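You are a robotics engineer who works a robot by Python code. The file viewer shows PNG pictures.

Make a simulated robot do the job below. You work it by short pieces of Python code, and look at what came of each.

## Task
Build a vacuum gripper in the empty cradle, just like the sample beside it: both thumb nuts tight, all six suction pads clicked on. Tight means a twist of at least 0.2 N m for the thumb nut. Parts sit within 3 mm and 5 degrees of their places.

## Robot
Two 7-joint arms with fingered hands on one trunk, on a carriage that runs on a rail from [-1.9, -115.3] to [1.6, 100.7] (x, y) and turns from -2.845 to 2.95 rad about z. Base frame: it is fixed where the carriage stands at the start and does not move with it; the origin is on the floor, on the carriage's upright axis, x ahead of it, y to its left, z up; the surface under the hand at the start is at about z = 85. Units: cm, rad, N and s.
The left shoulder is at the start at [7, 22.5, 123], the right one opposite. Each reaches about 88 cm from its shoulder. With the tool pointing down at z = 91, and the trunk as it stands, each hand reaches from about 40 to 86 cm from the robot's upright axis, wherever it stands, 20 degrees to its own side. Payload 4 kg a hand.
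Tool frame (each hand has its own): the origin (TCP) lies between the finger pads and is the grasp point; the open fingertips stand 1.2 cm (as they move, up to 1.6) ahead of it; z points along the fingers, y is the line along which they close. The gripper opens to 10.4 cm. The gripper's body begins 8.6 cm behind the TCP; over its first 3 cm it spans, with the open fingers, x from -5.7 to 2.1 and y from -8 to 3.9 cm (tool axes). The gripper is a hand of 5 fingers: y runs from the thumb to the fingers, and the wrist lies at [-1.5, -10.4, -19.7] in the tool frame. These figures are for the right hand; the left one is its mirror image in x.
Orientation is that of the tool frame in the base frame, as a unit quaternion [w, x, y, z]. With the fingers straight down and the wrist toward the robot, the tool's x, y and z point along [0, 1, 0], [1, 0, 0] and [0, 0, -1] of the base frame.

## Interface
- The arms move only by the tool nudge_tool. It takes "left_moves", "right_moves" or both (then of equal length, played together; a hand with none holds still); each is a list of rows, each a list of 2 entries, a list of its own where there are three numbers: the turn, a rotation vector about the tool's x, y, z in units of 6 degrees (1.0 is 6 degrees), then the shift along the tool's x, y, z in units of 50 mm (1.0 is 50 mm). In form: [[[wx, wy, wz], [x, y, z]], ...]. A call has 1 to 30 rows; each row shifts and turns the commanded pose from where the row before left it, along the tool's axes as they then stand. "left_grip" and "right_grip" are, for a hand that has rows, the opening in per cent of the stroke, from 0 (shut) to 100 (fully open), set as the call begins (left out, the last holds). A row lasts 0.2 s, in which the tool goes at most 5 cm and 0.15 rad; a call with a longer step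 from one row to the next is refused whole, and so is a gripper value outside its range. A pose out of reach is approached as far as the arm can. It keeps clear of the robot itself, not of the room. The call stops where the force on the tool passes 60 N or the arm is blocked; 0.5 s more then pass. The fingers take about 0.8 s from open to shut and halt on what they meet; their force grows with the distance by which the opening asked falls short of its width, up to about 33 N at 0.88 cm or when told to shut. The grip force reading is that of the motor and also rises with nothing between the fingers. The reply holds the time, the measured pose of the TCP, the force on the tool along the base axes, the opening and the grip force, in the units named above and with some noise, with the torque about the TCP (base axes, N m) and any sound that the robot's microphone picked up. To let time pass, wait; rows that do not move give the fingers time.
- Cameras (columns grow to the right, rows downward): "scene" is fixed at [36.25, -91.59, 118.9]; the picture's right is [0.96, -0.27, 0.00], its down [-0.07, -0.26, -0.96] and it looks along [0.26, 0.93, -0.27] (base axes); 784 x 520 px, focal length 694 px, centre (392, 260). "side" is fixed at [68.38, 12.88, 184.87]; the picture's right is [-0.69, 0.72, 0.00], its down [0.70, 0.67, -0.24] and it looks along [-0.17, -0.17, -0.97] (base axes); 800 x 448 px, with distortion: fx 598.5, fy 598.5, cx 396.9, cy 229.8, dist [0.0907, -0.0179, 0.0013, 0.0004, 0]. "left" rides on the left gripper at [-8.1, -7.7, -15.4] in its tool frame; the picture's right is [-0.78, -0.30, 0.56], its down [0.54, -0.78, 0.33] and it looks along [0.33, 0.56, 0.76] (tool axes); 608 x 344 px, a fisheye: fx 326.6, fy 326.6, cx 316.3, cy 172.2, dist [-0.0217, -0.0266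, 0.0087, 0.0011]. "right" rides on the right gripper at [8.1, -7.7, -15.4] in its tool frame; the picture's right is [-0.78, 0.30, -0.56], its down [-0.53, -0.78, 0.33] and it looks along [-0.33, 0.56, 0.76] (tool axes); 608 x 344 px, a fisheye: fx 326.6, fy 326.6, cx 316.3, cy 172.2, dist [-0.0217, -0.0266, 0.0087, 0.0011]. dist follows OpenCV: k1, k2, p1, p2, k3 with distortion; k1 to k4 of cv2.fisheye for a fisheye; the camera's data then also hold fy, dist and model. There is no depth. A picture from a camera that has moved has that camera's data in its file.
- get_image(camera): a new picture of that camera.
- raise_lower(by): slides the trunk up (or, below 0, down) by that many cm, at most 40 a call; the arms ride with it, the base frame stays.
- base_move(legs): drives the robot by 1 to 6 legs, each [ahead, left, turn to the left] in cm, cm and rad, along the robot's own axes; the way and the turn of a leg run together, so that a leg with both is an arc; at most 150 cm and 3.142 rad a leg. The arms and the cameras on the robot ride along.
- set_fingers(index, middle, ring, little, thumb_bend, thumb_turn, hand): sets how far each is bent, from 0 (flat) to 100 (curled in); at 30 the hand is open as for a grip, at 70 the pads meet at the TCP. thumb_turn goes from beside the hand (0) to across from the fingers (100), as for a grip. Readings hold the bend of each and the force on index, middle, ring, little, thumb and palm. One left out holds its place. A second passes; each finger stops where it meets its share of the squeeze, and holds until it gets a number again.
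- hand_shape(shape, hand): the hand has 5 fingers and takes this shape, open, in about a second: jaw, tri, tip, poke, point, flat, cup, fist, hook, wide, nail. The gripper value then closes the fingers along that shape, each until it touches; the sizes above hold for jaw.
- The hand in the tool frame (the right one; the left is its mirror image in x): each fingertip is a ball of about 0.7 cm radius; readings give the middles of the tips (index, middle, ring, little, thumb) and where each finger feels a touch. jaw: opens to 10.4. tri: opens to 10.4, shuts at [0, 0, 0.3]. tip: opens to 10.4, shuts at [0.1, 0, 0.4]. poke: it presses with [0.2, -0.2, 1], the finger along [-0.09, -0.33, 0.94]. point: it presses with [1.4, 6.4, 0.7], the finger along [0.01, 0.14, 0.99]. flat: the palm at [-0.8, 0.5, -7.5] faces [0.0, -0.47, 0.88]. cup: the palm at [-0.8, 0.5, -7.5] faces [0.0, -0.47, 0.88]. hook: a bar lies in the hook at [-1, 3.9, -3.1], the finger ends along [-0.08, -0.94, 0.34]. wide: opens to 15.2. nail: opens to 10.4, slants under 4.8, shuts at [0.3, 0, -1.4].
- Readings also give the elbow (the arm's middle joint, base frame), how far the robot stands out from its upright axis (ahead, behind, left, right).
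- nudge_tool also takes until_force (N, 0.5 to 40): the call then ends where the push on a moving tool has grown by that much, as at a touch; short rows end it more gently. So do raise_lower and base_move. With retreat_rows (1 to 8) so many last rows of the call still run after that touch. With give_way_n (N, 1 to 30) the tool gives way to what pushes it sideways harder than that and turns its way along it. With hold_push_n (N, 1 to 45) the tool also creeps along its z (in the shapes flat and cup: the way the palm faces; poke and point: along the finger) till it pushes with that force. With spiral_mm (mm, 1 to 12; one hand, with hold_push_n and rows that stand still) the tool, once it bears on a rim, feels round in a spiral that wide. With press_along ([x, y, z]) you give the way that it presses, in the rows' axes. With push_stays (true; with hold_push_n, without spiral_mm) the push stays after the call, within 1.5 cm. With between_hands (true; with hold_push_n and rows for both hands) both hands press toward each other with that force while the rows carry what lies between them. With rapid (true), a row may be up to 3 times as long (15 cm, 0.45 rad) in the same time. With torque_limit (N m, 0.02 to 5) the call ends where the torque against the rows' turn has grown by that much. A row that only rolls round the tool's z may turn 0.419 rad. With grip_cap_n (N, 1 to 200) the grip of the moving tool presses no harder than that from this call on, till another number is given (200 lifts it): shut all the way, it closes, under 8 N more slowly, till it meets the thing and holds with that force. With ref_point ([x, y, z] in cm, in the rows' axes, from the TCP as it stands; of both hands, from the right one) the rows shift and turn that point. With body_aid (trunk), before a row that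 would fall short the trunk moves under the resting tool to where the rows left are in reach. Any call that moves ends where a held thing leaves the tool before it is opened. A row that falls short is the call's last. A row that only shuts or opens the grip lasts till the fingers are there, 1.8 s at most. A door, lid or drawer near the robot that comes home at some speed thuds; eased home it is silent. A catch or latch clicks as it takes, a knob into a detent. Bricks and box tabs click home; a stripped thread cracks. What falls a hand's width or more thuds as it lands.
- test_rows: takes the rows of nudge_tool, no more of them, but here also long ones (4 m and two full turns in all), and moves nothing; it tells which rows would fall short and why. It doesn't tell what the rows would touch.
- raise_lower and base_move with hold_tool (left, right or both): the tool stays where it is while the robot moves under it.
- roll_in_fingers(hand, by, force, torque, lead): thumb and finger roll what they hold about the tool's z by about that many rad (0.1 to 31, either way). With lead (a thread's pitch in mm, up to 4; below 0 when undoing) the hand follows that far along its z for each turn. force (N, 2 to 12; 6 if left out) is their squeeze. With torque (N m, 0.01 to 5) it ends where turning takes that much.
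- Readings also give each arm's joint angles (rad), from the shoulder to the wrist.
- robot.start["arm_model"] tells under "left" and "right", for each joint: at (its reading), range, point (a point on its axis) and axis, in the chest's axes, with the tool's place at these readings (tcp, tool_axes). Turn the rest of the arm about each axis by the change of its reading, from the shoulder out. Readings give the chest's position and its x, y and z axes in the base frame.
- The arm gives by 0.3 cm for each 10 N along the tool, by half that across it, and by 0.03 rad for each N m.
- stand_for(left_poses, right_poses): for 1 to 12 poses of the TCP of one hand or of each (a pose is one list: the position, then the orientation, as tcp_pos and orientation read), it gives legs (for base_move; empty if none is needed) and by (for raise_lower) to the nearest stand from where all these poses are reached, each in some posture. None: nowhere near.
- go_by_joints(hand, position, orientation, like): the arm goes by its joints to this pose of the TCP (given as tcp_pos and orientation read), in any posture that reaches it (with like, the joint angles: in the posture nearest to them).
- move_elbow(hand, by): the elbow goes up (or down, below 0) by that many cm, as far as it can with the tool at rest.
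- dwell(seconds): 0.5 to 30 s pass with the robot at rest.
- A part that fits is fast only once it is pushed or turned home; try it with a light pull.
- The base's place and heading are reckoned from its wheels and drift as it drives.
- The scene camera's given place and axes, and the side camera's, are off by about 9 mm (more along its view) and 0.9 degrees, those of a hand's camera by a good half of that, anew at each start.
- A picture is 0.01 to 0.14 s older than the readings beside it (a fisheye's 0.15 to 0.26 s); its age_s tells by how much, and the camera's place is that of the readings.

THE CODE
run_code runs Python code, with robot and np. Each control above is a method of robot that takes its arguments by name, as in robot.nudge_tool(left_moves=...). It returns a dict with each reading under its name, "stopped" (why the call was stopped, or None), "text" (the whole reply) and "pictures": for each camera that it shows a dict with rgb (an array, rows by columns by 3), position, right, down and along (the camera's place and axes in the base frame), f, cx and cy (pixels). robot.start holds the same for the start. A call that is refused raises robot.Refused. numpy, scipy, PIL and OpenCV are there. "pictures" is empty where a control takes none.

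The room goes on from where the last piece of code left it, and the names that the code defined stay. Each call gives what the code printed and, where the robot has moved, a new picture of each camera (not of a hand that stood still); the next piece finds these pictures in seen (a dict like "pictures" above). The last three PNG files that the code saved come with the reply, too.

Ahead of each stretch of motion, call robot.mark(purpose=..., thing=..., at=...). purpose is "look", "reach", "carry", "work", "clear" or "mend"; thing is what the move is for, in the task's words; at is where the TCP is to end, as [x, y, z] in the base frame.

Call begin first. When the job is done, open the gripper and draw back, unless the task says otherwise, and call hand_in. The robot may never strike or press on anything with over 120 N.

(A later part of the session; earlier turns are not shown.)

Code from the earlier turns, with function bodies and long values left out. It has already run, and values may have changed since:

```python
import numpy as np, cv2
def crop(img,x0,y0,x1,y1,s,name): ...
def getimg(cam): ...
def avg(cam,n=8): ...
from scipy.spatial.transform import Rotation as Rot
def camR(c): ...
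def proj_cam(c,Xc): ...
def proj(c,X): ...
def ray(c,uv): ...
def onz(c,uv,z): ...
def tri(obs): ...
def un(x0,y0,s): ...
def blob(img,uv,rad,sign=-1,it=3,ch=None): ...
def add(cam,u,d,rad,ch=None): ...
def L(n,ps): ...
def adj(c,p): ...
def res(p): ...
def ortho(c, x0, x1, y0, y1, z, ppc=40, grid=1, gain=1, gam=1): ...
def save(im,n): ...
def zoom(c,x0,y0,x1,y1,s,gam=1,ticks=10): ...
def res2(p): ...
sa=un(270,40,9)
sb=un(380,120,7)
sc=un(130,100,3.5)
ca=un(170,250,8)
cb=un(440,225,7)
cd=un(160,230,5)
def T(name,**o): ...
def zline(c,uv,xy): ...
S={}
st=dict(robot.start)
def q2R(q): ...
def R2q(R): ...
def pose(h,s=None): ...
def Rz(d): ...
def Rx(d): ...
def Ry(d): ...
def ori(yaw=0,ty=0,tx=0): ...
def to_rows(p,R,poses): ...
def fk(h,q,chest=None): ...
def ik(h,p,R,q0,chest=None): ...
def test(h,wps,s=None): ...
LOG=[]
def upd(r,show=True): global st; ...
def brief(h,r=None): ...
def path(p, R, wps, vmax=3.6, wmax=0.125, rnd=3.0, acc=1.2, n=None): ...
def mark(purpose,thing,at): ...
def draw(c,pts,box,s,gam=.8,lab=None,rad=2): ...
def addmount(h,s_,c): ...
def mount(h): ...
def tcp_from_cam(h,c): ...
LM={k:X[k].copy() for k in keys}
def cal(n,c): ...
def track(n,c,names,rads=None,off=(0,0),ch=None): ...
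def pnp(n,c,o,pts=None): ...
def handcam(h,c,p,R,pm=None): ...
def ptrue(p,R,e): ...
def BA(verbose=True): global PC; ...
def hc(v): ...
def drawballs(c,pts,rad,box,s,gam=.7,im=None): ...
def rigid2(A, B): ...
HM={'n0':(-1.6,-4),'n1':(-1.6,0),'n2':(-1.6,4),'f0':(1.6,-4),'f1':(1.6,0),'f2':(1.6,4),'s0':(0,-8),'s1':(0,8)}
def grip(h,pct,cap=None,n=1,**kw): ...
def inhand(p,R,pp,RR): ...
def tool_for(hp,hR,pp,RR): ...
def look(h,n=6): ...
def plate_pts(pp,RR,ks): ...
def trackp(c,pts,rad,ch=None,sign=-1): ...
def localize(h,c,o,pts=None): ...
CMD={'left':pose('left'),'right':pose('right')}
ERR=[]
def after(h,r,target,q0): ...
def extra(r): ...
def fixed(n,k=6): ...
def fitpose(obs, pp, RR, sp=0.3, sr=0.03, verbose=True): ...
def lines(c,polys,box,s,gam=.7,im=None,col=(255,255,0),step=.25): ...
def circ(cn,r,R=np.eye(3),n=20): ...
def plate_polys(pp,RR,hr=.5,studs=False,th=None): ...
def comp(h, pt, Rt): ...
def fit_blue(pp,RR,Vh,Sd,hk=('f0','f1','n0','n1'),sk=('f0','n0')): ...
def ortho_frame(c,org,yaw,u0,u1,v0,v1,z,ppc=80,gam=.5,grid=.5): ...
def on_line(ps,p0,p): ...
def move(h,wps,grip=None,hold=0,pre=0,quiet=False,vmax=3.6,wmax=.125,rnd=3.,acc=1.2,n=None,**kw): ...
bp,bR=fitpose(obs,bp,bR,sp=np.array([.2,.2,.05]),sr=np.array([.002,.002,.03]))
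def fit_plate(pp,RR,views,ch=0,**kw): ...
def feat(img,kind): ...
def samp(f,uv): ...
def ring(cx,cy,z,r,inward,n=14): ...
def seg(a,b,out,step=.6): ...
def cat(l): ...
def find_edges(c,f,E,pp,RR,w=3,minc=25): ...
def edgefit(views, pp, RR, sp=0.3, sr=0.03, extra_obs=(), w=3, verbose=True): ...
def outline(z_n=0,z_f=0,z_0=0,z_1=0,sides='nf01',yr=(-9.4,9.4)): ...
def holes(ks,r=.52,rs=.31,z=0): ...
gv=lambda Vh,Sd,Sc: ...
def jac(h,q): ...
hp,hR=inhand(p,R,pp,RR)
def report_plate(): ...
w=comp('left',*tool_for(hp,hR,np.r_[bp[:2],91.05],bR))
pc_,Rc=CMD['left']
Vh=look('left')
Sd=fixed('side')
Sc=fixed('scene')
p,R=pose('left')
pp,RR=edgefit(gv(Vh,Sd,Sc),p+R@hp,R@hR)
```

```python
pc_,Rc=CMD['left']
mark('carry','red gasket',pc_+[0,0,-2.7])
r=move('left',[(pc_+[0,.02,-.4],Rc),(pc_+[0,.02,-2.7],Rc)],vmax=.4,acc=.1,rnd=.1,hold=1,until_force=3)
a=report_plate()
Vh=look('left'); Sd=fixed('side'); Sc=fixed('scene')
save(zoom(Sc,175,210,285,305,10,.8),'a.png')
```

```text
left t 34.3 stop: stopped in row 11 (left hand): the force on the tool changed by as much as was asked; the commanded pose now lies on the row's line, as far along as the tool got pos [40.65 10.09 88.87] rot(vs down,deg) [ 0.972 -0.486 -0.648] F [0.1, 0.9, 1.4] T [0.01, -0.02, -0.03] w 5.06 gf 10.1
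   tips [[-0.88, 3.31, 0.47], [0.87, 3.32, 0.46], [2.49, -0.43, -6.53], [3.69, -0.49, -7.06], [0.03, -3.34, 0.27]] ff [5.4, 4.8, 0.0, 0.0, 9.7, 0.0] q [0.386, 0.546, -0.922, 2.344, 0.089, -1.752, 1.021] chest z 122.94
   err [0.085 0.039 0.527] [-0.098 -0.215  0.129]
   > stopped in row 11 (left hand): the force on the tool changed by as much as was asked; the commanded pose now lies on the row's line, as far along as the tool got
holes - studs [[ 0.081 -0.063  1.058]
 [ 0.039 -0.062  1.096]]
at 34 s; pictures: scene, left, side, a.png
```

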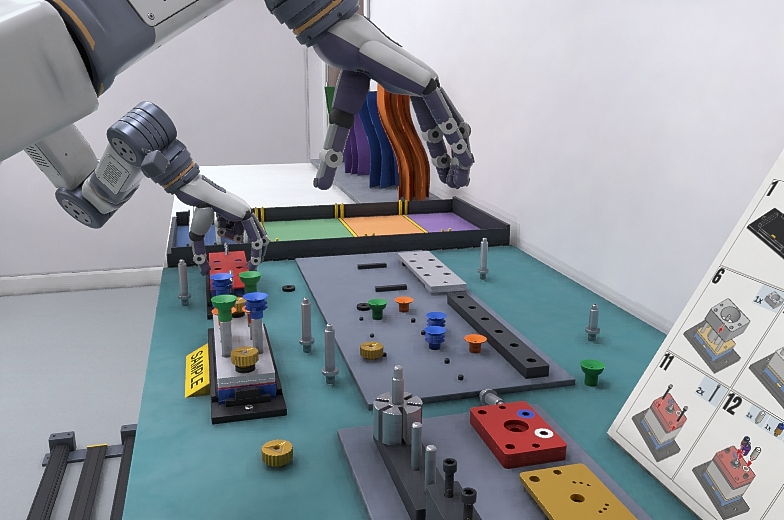

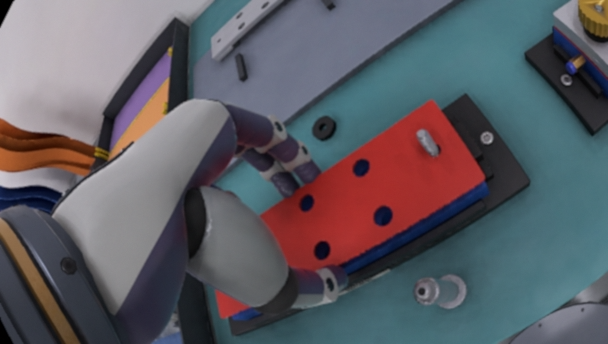

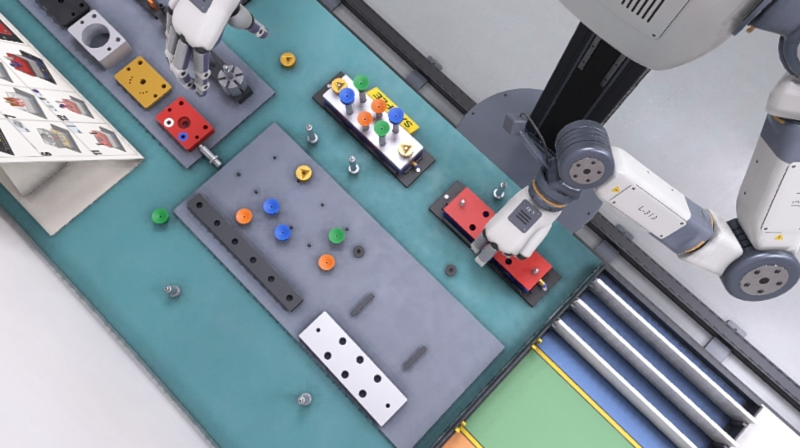

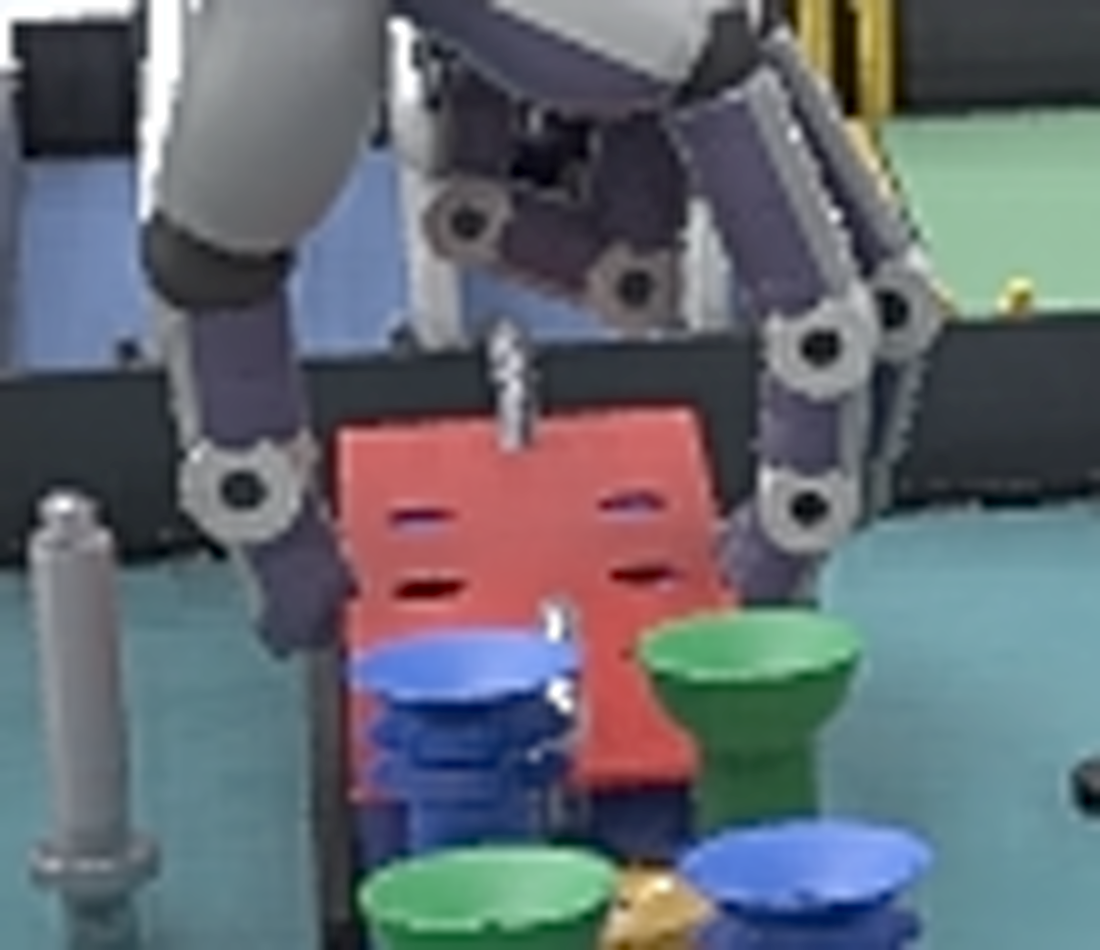

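```python
pc_,Rc=CMD['left']
r=move('left',[(pc_+[-.04,.04,-.5],Rc)],vmax=.2,acc=.15,until_force=6)
a=report_plate()
mark('clear','red gasket',pose('left')[0]+[0,0,5])
r=grip('left',60,n=2)
Vh=look('left'); Sd=fixed('side'); Sc=fixed('scene')
pp,RR=edgefit([(v[0],v[1],v[2],v[3]) for v in gv(Vh,Sd,Sc)[:2]],bp+[0,0,.2],bR)
save(lines(Vh,plate_polys(pp,RR),(190,60,560,344),3.5),'c.png')
# stems, in the present calibration
S['L1']=T('L1',side=sb(868,450),scene=ca(94,76))
S['L2']=T('L2',side=sa(737,1066),scene=cd(727,343))
S['L3']=T('L3',side=sa(349,775),scene=cd(846,472))
S['L4']=T('L4',side=sc(596,1052),scene=cb(314,92))
S['S1']=T('S1',side=sc(127,659),scene=cb(1084,556))
```

```text
left t 35.6 stop: None pos [40.43 10.22 88.53] rot(vs down,deg) [ 0.972 -0.81  -0.81 ] F [-2.1, 0.5, 5.5] T [-0.01, -0.15, 0.05] w 4.19 gf 1.6
   tips [[-0.78, 2.93, 0.29], [0.92, 2.45, 0.29], [2.47, -0.5, -6.55], [3.72, -0.57, -7.02], [-0.03, -2.88, 0.26]] ff [4.4, 2.4, 0.1, 0.1, 3.1, 0.0] q [0.374, 0.552, -0.929, 2.339, 0.075, -1.733, 1.025] chest z 122.98
   err [-0.095  0.129  0.16 ] [-0.1   -0.538 -0.036]
holes - studs [[-0.161  0.067  0.717]
 [-0.157  0.067  0.757]]
left t 37.8 stop: None pos [40.38 10.22 88.58] rot(vs down,deg) [ 0.891 -0.729 -0.81 ] F [-0.1, -0.3, 0.6] T [-0.03, -0.01, 0.01] w 6.45 gf 0.2
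   tips [[-0.78, 3.79, 0.38], [0.9, 3.89, 0.38], [2.47, -0.72, -5.57], [3.64, -0.91, -6.13], [-0.01, -4.01, 0.28]] ff [0.0, 0.0, 0.2, 0.1, 0.0, 0.0] q [0.374, 0.552, -0.929, 2.344, 0.073, -1.738, 1.026] chest z 122.97
edgefit [40.598 10.22  87.774] rot [ 0.278  0.109 -1.472] sd [0.007 0.006 0.015] [0.158 0.238 0.063] n [102, 109] mad px [0.29, 0.36] bias [0.058 0.17 ]
L1 [34.088  5.098 91.921] [ 0.2 -0.2  0.2  0.1]
L2 [ 47.973 -15.709  91.824] [ 0.3 -0.2  0.3  0. ]
L3 [ 48.965 -24.758  91.879] [ 0.1 -0.1  0.1  0. ]
L4 [80.063  5.563 91.847] [-0.2  0.1 -0.2  0. ]
S1 [ 82.928 -21.77   89.844] [-0.3  0.1 -0.2  0.1]
at 38 s; pictures: scene, left, side, c.png
```

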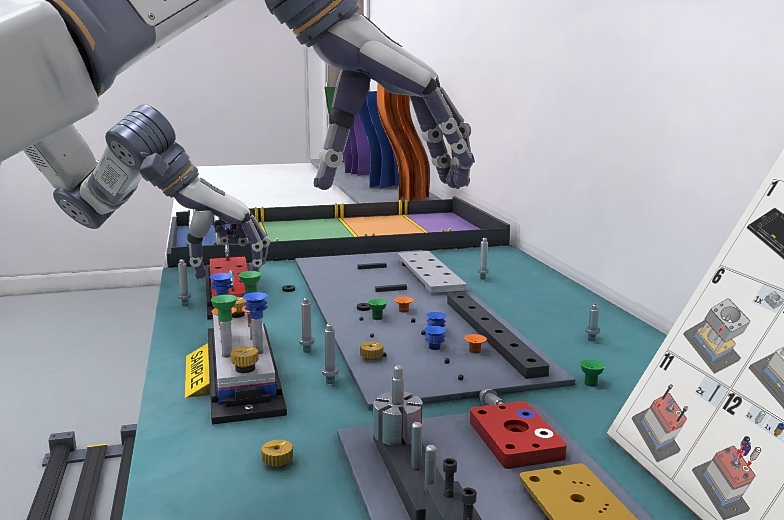

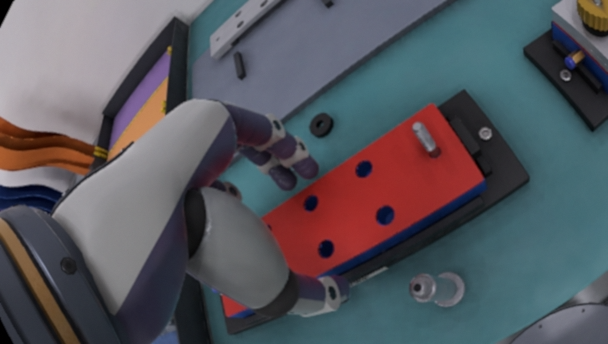

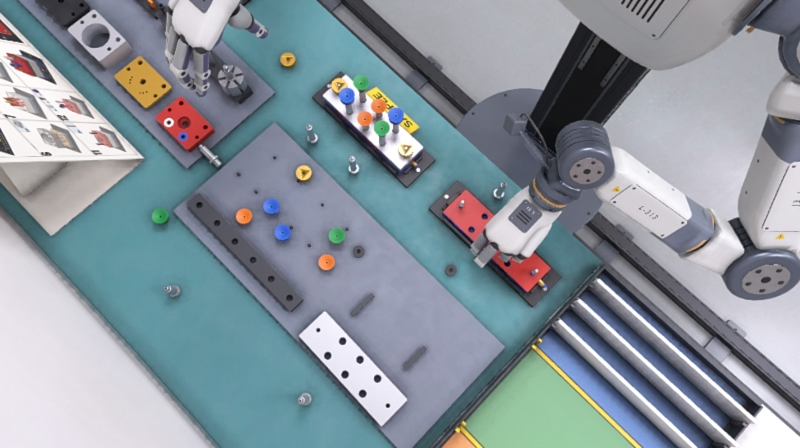

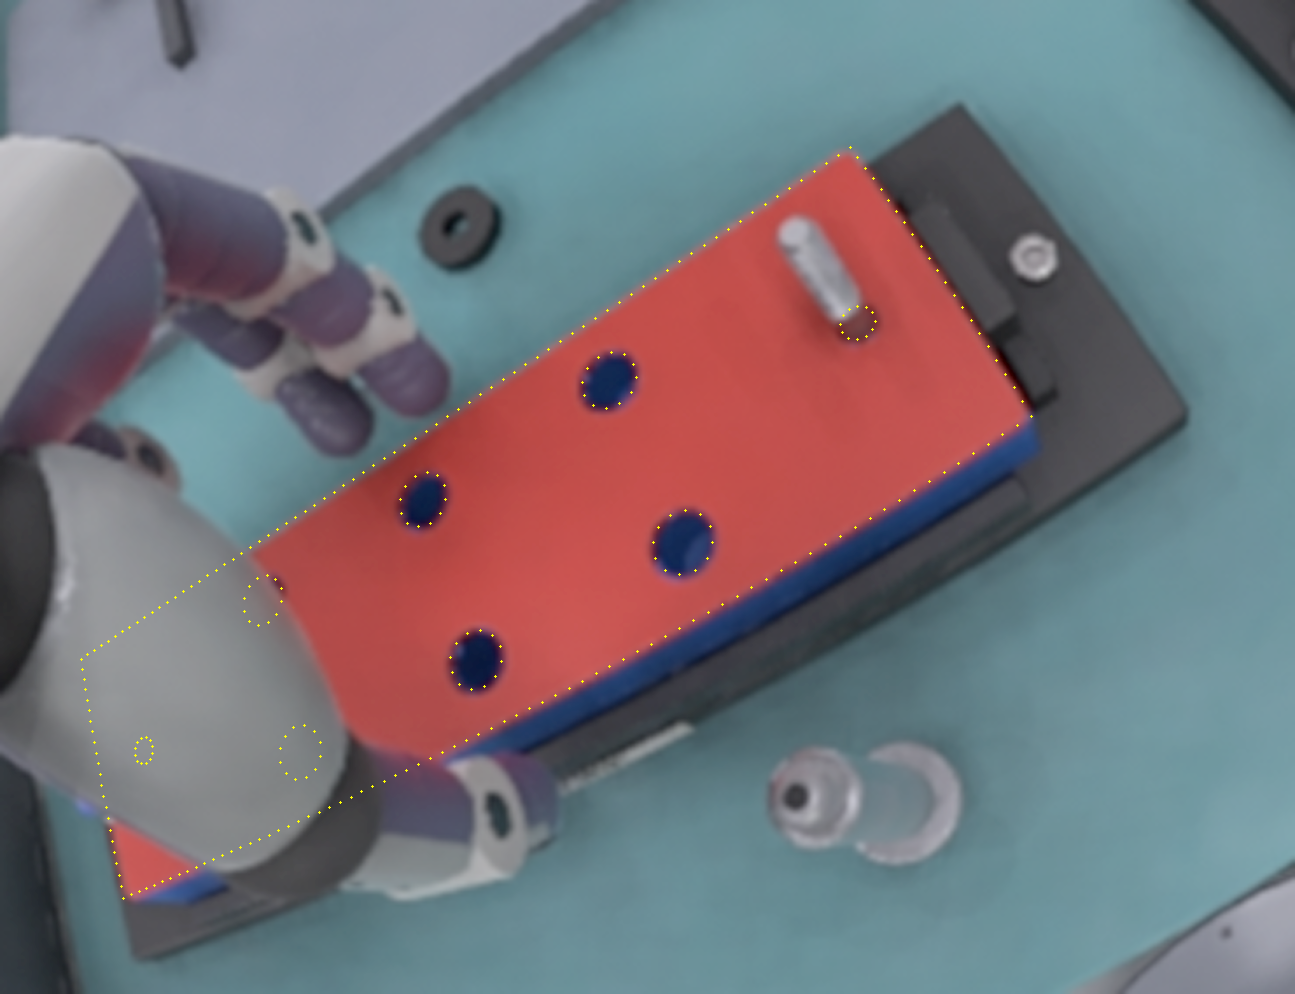

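```python
gp,gR=pp.copy(),RR.copy()
uv=blob(Vh['rgb'],un(190,60,3.5)(796,797),5); print('L1 top from hand view',onz(Vh,uv,91.88))
L1=np.r_[(onz(Vh,uv,91.88)[:2]+S['L1'][:2])/2,85.1]
Rg=ori(-30); g=L1+[0,0,4.95]-Rg@[0,.19,0]
mark('reach','long stem',g)
pc_,Rc=CMD['left']
r=move('left',[(pc_+[0,0,5.5],Rc),(g+[0,0,5],Rg),(g+[0,0,3.6],Rg)],hold=2,rnd=2.5,vmax=3)
Vh=look('left'); Sd=fixed('side'); Sc=fixed('scene')
def stem_polys(b,ax=np.array([0,0,1.]),L=6.75):
    Rr=Rot.align_vectors([ax],[[0,0,1]])[0].as_matrix()
    return [circ(b+ax*z,r,Rr,14) for z,r in [(0,.45),(1.15,.85),(1.5,.85),(L-.6,.5),(L,.25)]]
save(lines(Vh,stem_polys(L1),(250,130,450,330),6,step=1),'a.png')
save(lines(Sd,plate_polys(gp,gR),(425,170,570,315),8,step=.5),'b.png')
```

```text
L1 top from hand view [33.932  5.24  91.88 ]
left t 39.4 stop: None pos [36.58  7.17 94.42] rot(vs down,deg) [  0.651  -0.325 -17.979] F [-1.0, -1.0, 0.0] T [0.0, 0.03, 0.02] w 6.44 gf 0.0
   tips [[-0.78, 3.79, 0.38], [0.96, 3.79, 0.43], [2.47, -0.72, -5.57], [3.64, -0.91, -6.13], [-0.01, -4.01, 0.28]] ff [0.0, 0.0, 0.0, 0.1, 0.1, 0.1] q [0.464, 0.517, -0.906, 2.51, 0.279, -1.831, 0.843] chest z 122.97
   err [2.735 1.906 0.77 ] [ 0.543 -0.482 12.021]
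   > left hand out of reach, approached as far as the arm can: row 6 (row 6: joint 4 at its end (1 is at the shoulder); short by 0.8 cm and 0.052 rad)
at 39 s; pictures: scene, left, side, a.png, b.png
```

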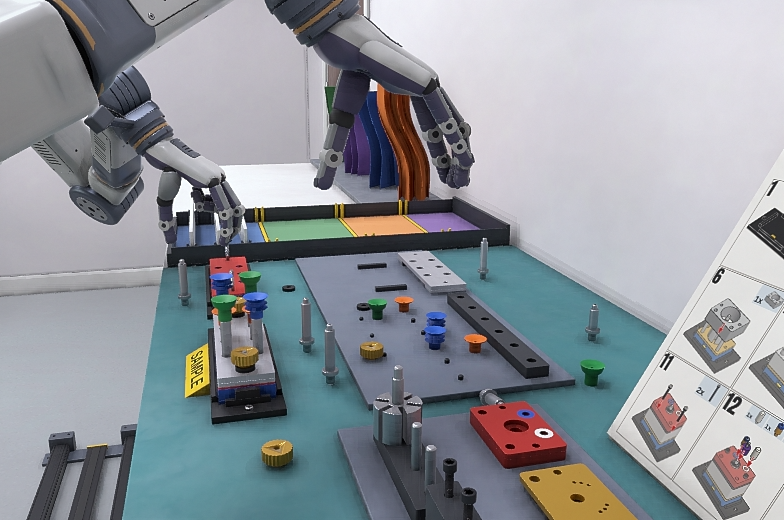

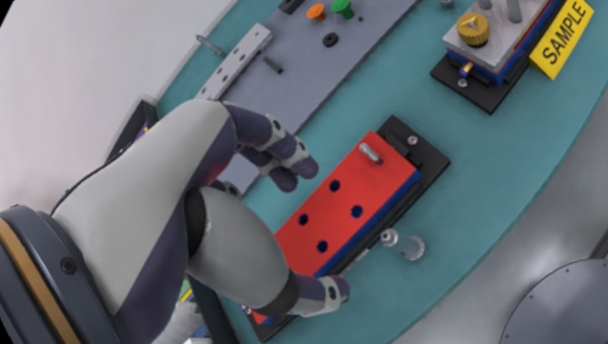

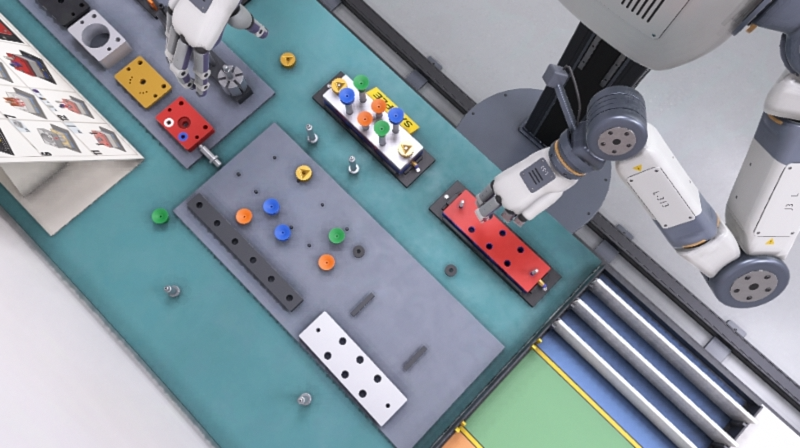

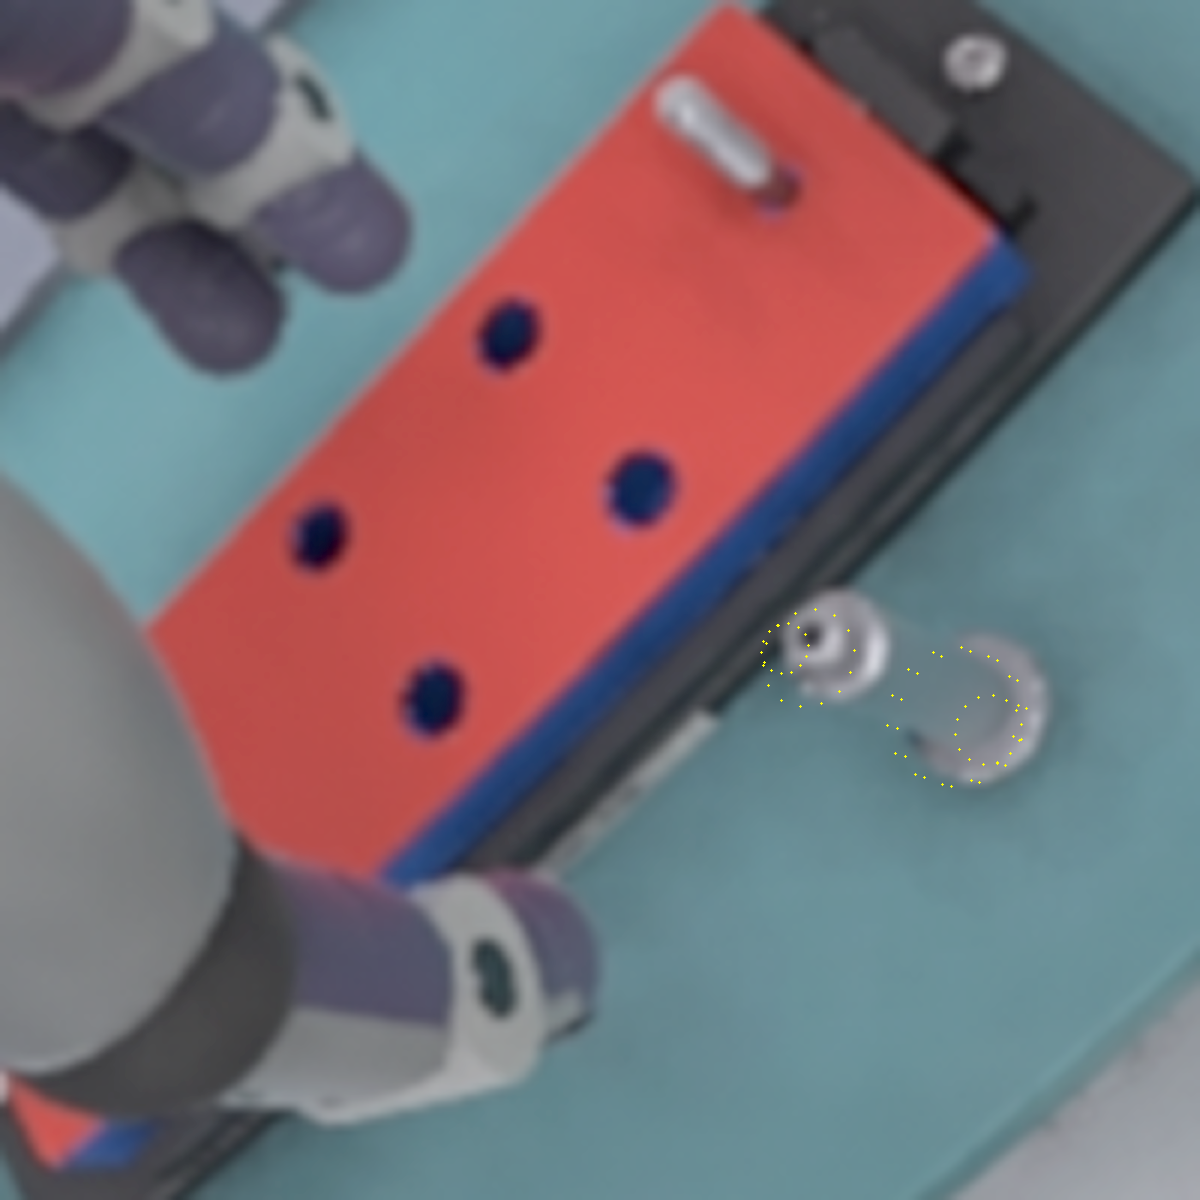

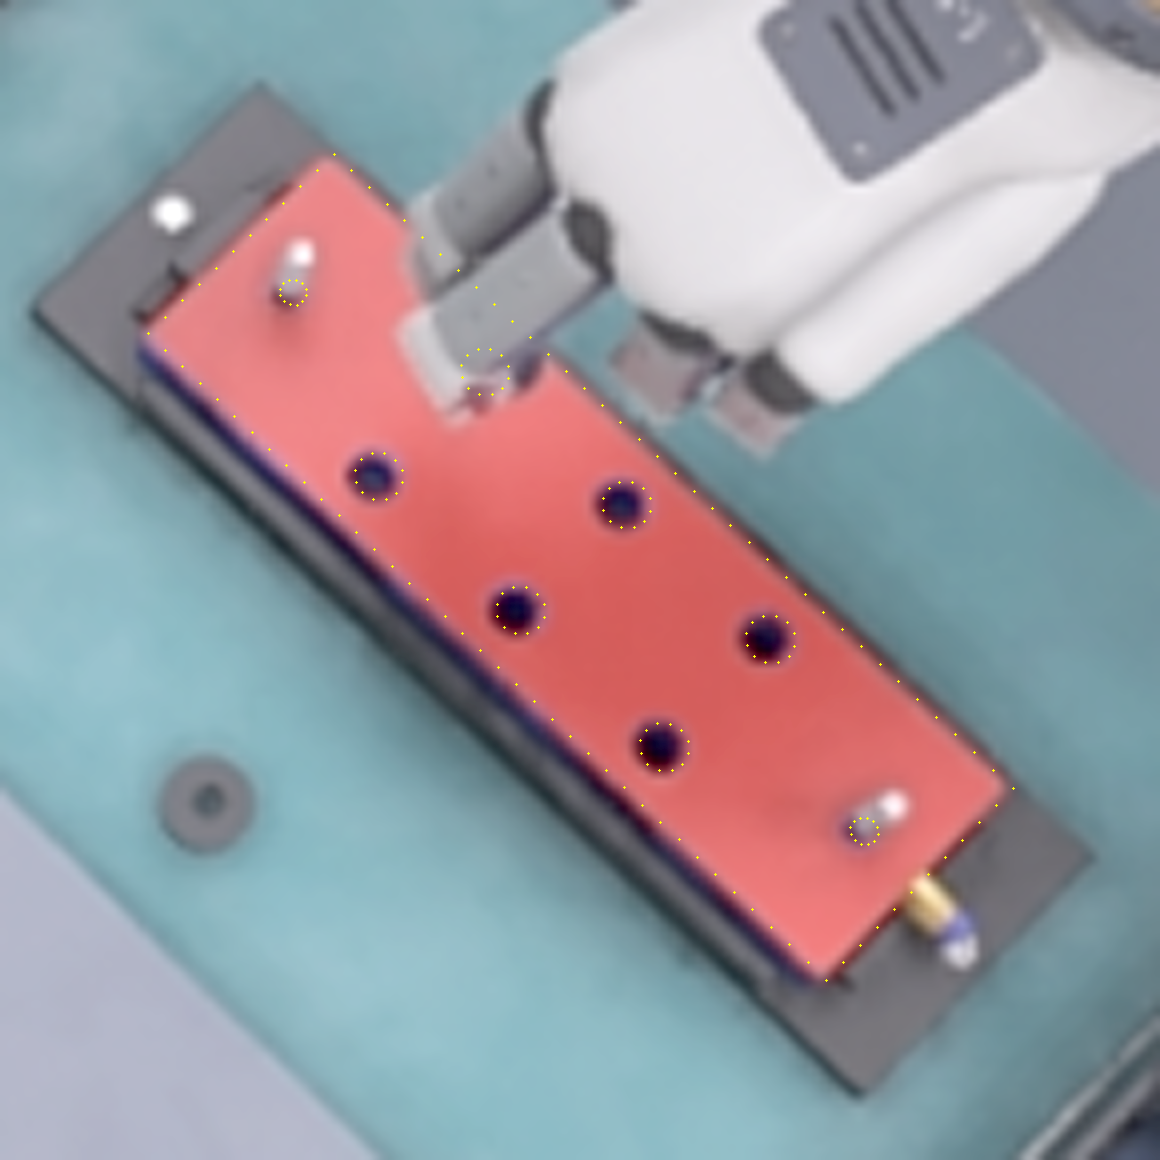

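```python
CMD['left']=pose('left')
Sd=fixed('side',10); Sc=fixed('scene',10)
ks=['n1','n2','f0','f1','f2']
o=trackp(Sd,{k:gp+gR@np.r_[HM[k],0] for k in ks},.75,0); Ph={k:onz(Sd,o[k],87.68) for k in ks}
print('gasket holes',rigid2([HM[k] for k in ks],[Ph[k] for k in ks]))
o=trackp(Sd,{k:bp+bR@np.r_[HM[k],3.05] for k in ['s0','s1']},.4,2,sign=1); Ps=[onz(Sd,o[k],90.57) for k in o]; print('studs',Ps,rigid2([HM['s0'],HM['s1']],Ps))
pp,RR=edgefit([(Sd,'red',cat(outline(0,-.15,0,0,'f01')+outline(0,0,0,0,'n',(-1,9.4))+holes(ks,z=-.08)),.3)],np.r_[gp[:2],87.72],bR,sp=np.array([.3,.3,.005]),sr=np.array([.001,.001,.03]))
for yw in [-10,0,10]:
    Rg=ori(yw); g=np.r_[S['L1'][:2],90.05]-Rg@[0,.19,0]
    print(yw,test('left',[(g+[0,0,3.6],Rg),(g,Rg),(g+[0,0,4.5],Rg),(g+[8,9,4.5],Rg)]).split('\n')[0])
# earlier hand views: where do they put the cradle screw and the stem?
print(st['left_joint angles'])
```

```text
gasket holes (np.float64(-1.1977799053887597), array([40.659, 10.129]))
studs [array([40.547,  2.122, 90.57 ]), array([40.84 , 18.142, 90.57 ])] (np.float64(-1.0495533622248057), array([40.693, 10.132]))
edgefit [40.607 10.127 87.72 ] rot [ 0.01   0.011 -1.384] sd [0.006 0.007 0.005] [0.057 0.057 0.076] n [136] mad px [0.07] bias [0.241]
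-10 left hand would fall short: row 1, 3 (row 1: joint 4 at its end (1 is at the shoulder); short by 2.3 cm and 0.087 rad; another posture of the arm reaches the last pose; with body_aid the robot looks for a place from which the rows are in reach)
0 every row is in reach
10 every row is in reach
[0.464, 0.517, -0.906, 2.51, 0.279, -1.831, 0.843]
at 39 s; pictures: scene, side
```

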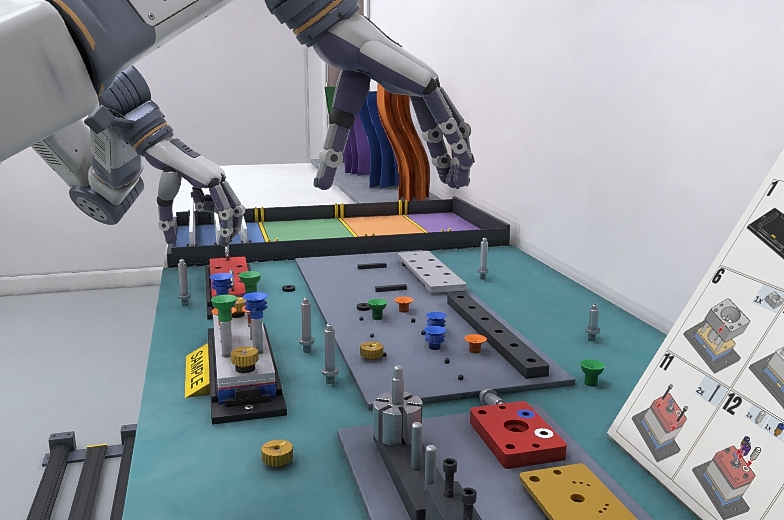

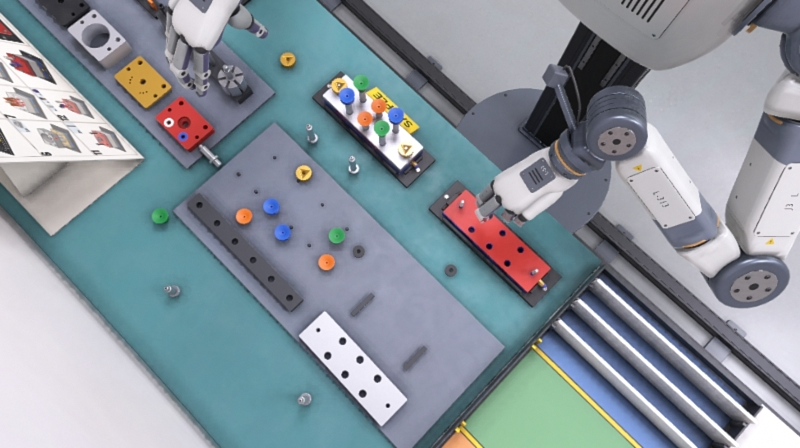

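```python
BP=np.array([40.645,10.13,87.72]); BY=-1.22
def hole(k,z=0): return BP+Rz(BY)@np.r_[HM[k],z]
_move=move
def move(h,wps,check=True,**kw):
    if check:
        p,R=CMD[h]; pk={k:kw[k] for k in ('vmax','wmax','rnd','acc','n') if k in kw}; ps=path(p,R,wps,**pk)
        t=robot.test_rows(**{h+'_moves':to_rows(p,R,ps)})['text'].split('\n')[0]
        if 'every row' not in t: raise RuntimeError(t)
    r=_move(h,wps,**kw)
    if 'out of reach' in r['text']: CMD[h]=pose(h)
    return r
Rg=ori(8); g=np.r_[S['L1'][:2],90.05]-Rg@[0,.19,0]
mark('reach','long stem',g)
r=move('left',[(g+[.6,.5,4.1],ori(4)),(g+[0,0,3.4],Rg)],grip=19,hold=2,vmax=2.5,acc=.8)
Vh=look('left'); Sd=fixed('side'); Sc=fixed('scene')
def loc_cradle(h,c,ks=('n0','n1','f0','f1'),scr=('scr0',)):
    pts={k:hole(k,-.04) for k in ks}; o=trackp(c,pts,.8,0)
    for k in scr: pts[k]=LM[k]; o.update(trackp(c,{k:LM[k]},.6,None,1))
    e=localize(h,c,o,pts); return e,handcam(h,c,*ptrue(*pose(h),e))
L1=np.r_[S['L1'][:2],85.1]
im=lines(Vh,stem_polys(L1)+plate_polys(BP,Rz(BY)),(200,20,520,300),4,step=1)
save(im,'a.png')
p,R=pose('left'); tips=p+np.array(st['left_fingertips'])@R.T
save(lines(Sc,stem_polys(L1),(150,210,230,310),10,step=1,im=drawballs(Sc,tips[[0,1,4]],.7,(150,210,230,310),10)),'b.png')
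```

```text
left t 41.5 stop: None pos [34.    5.21 93.42] rot(vs down,deg) [-0.243  0.081  7.704] F [-0.1, -0.3, 0.1] T [0.0, -0.01, 0.03] w 1.85 gf 0.2
   tips [[-0.92, 1.69, 0.4], [0.92, 1.7, 0.3], [2.55, -0.75, -5.5], [3.6, -0.79, -6.22], [-0.08, -1.74, 0.33]] ff [0.0, 0.1, 0.0, 0.0, 0.1, 0.1] q [1.18, 0.421, -1.686, 2.464, 0.555, -2.009, 2.014] chest z 122.93
   err [ 0.1    0.139 -0.03 ] [-0.248  0.064 -0.296]
   > left_mean force: [-0.14, 0.29, 0.17]
   > right_mean force: [-0.05, -0.02, -0.36]
at 42 s; pictures: scene, left, side, a.png, b.png
```

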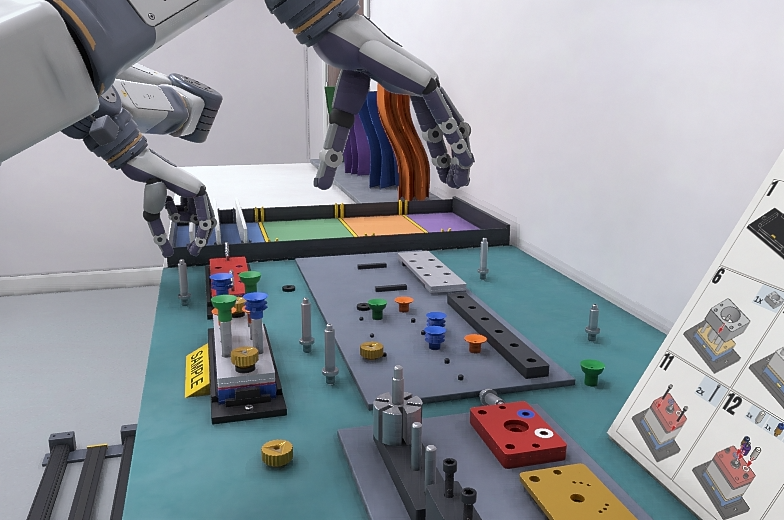

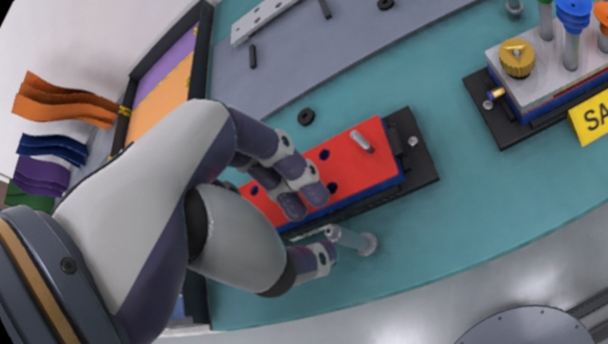

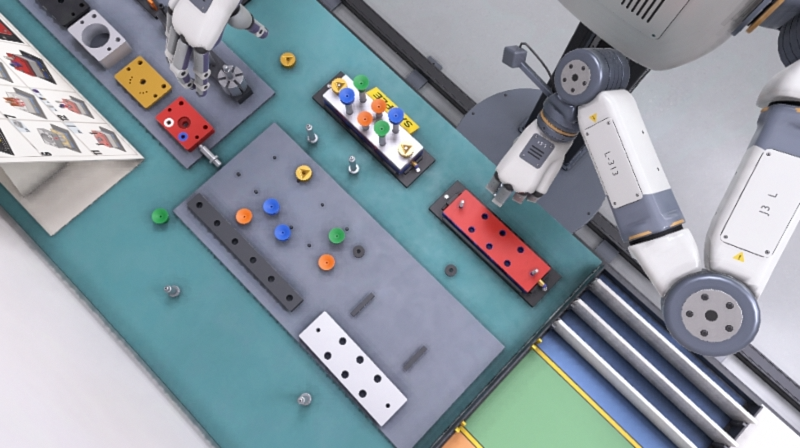

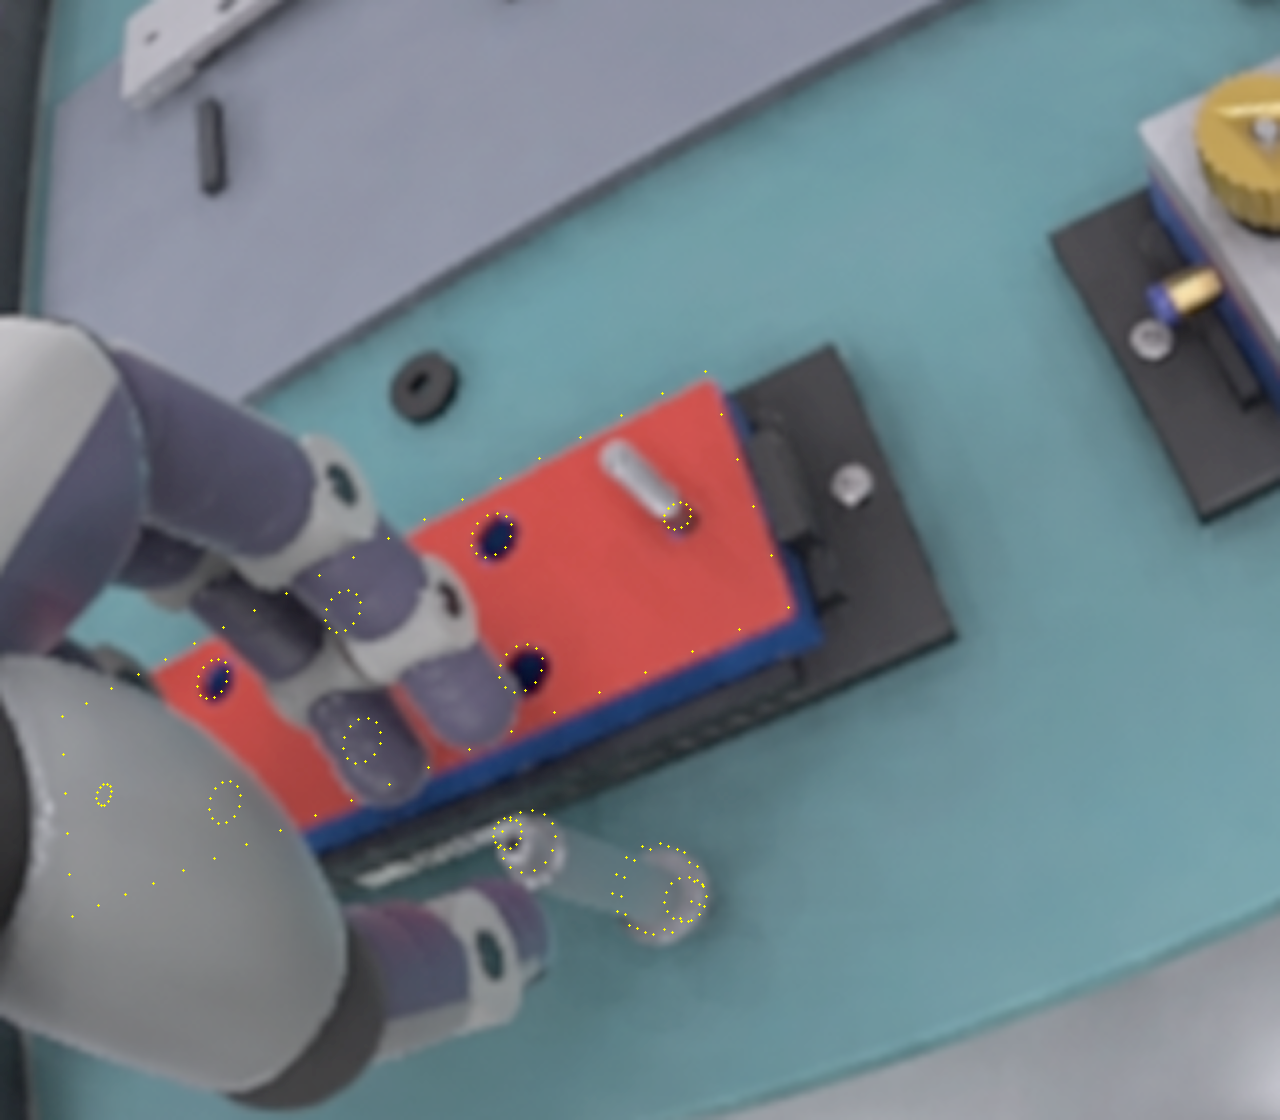

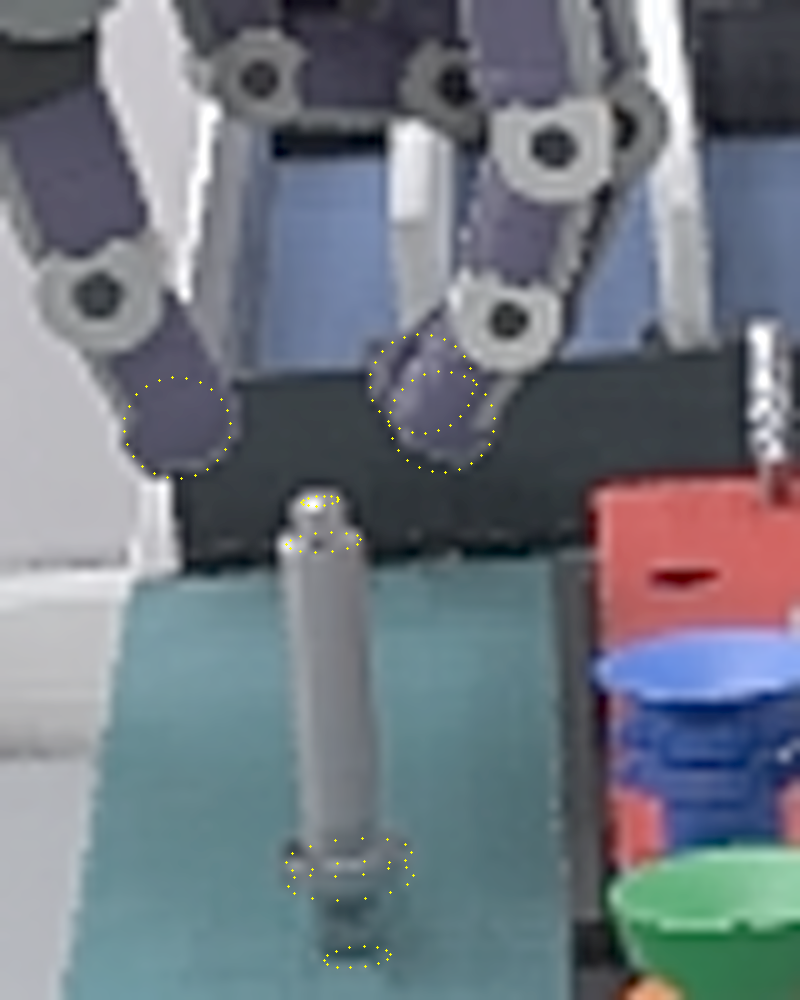

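```python
uv=blob(Vh['rgb'],un(200,20,4)(513,840),3.5); t=onz(Vh,uv,91.88); print(t)
L1h=np.r_[t[:2]*.7+S['L1'][:2]*.3,85.1]
g=L1h+[0,0,4.95]-Rg@[0,.17,0]
w=comp('left',g,Rg)
r=move('left',[w],vmax=1.2,acc=.5,hold=1)
print(pose('left')[0]-g)
r=grip('left',0,cap=6,n=2); print(st.get('left_touch'))
Vh=look('left'); Sc=fixed('scene')
save(lines(Vh,stem_polys(L1h),(270,150,410,290),8,step=1),'a.png')
p,R=pose('left'); tips=p+np.array(st['left_fingertips'])@R.T
save(lines(Sc,stem_polys(L1),(150,220,230,320),10,step=1,im=drawballs(Sc,tips[[0,1,4]],.7,(150,220,230,320),10)),'b.png')
```

```text
[33.901  5.055 91.88 ]
left t 42.9 stop: None pos [33.85  4.89 90.02] rot(vs down,deg) [-0.081  0.081  8.189] F [-0.9, -0.8, -0.5] T [0.02, 0.03, 0.01] w 1.85 gf 0.0
   tips [[-0.92, 1.69, 0.4], [0.92, 1.7, 0.3], [2.55, -0.75, -5.5], [3.6, -0.79, -6.22], [-0.08, -1.74, 0.33]] ff [0.0, 0.0, 0.0, 0.0, 0.0, 0.1] q [1.241, 0.394, -1.862, 2.416, 0.524, -1.909, 2.136] chest z 122.88
   err [ 0.161 -0.016 -0.06 ] [-0.335  0.138 -0.108]
[ 0.061 -0.154 -0.03 ]
left t 44.7 stop: None pos [33.85  4.91 90.02] rot(vs down,deg) [-0.081  0.081  8.189] F [-0.4, 0.4, 0.3] T [0.02, 0.01, 0.0] w 0.18 gf 4.9
   tips [[-0.87, 1.1, 0.4], [0.87, 0.86, 0.4], [2.56, -0.74, -6.23], [3.56, -0.85, -6.68], [0.0, -0.77, 0.28]] ff [3.0, 3.3, 0.0, 0.0, 4.4, 0.0] q [1.241, 0.394, -1.862, 2.416, 0.524, -1.909, 2.135] chest z 122.88
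[[-0.52, 0.73, 0.36], [0.39, 0.57, 0.45], None, None, [-0.05, -0.13, 0.31]]
at 45 s; pictures: scene, left, side, a.png, b.png
```

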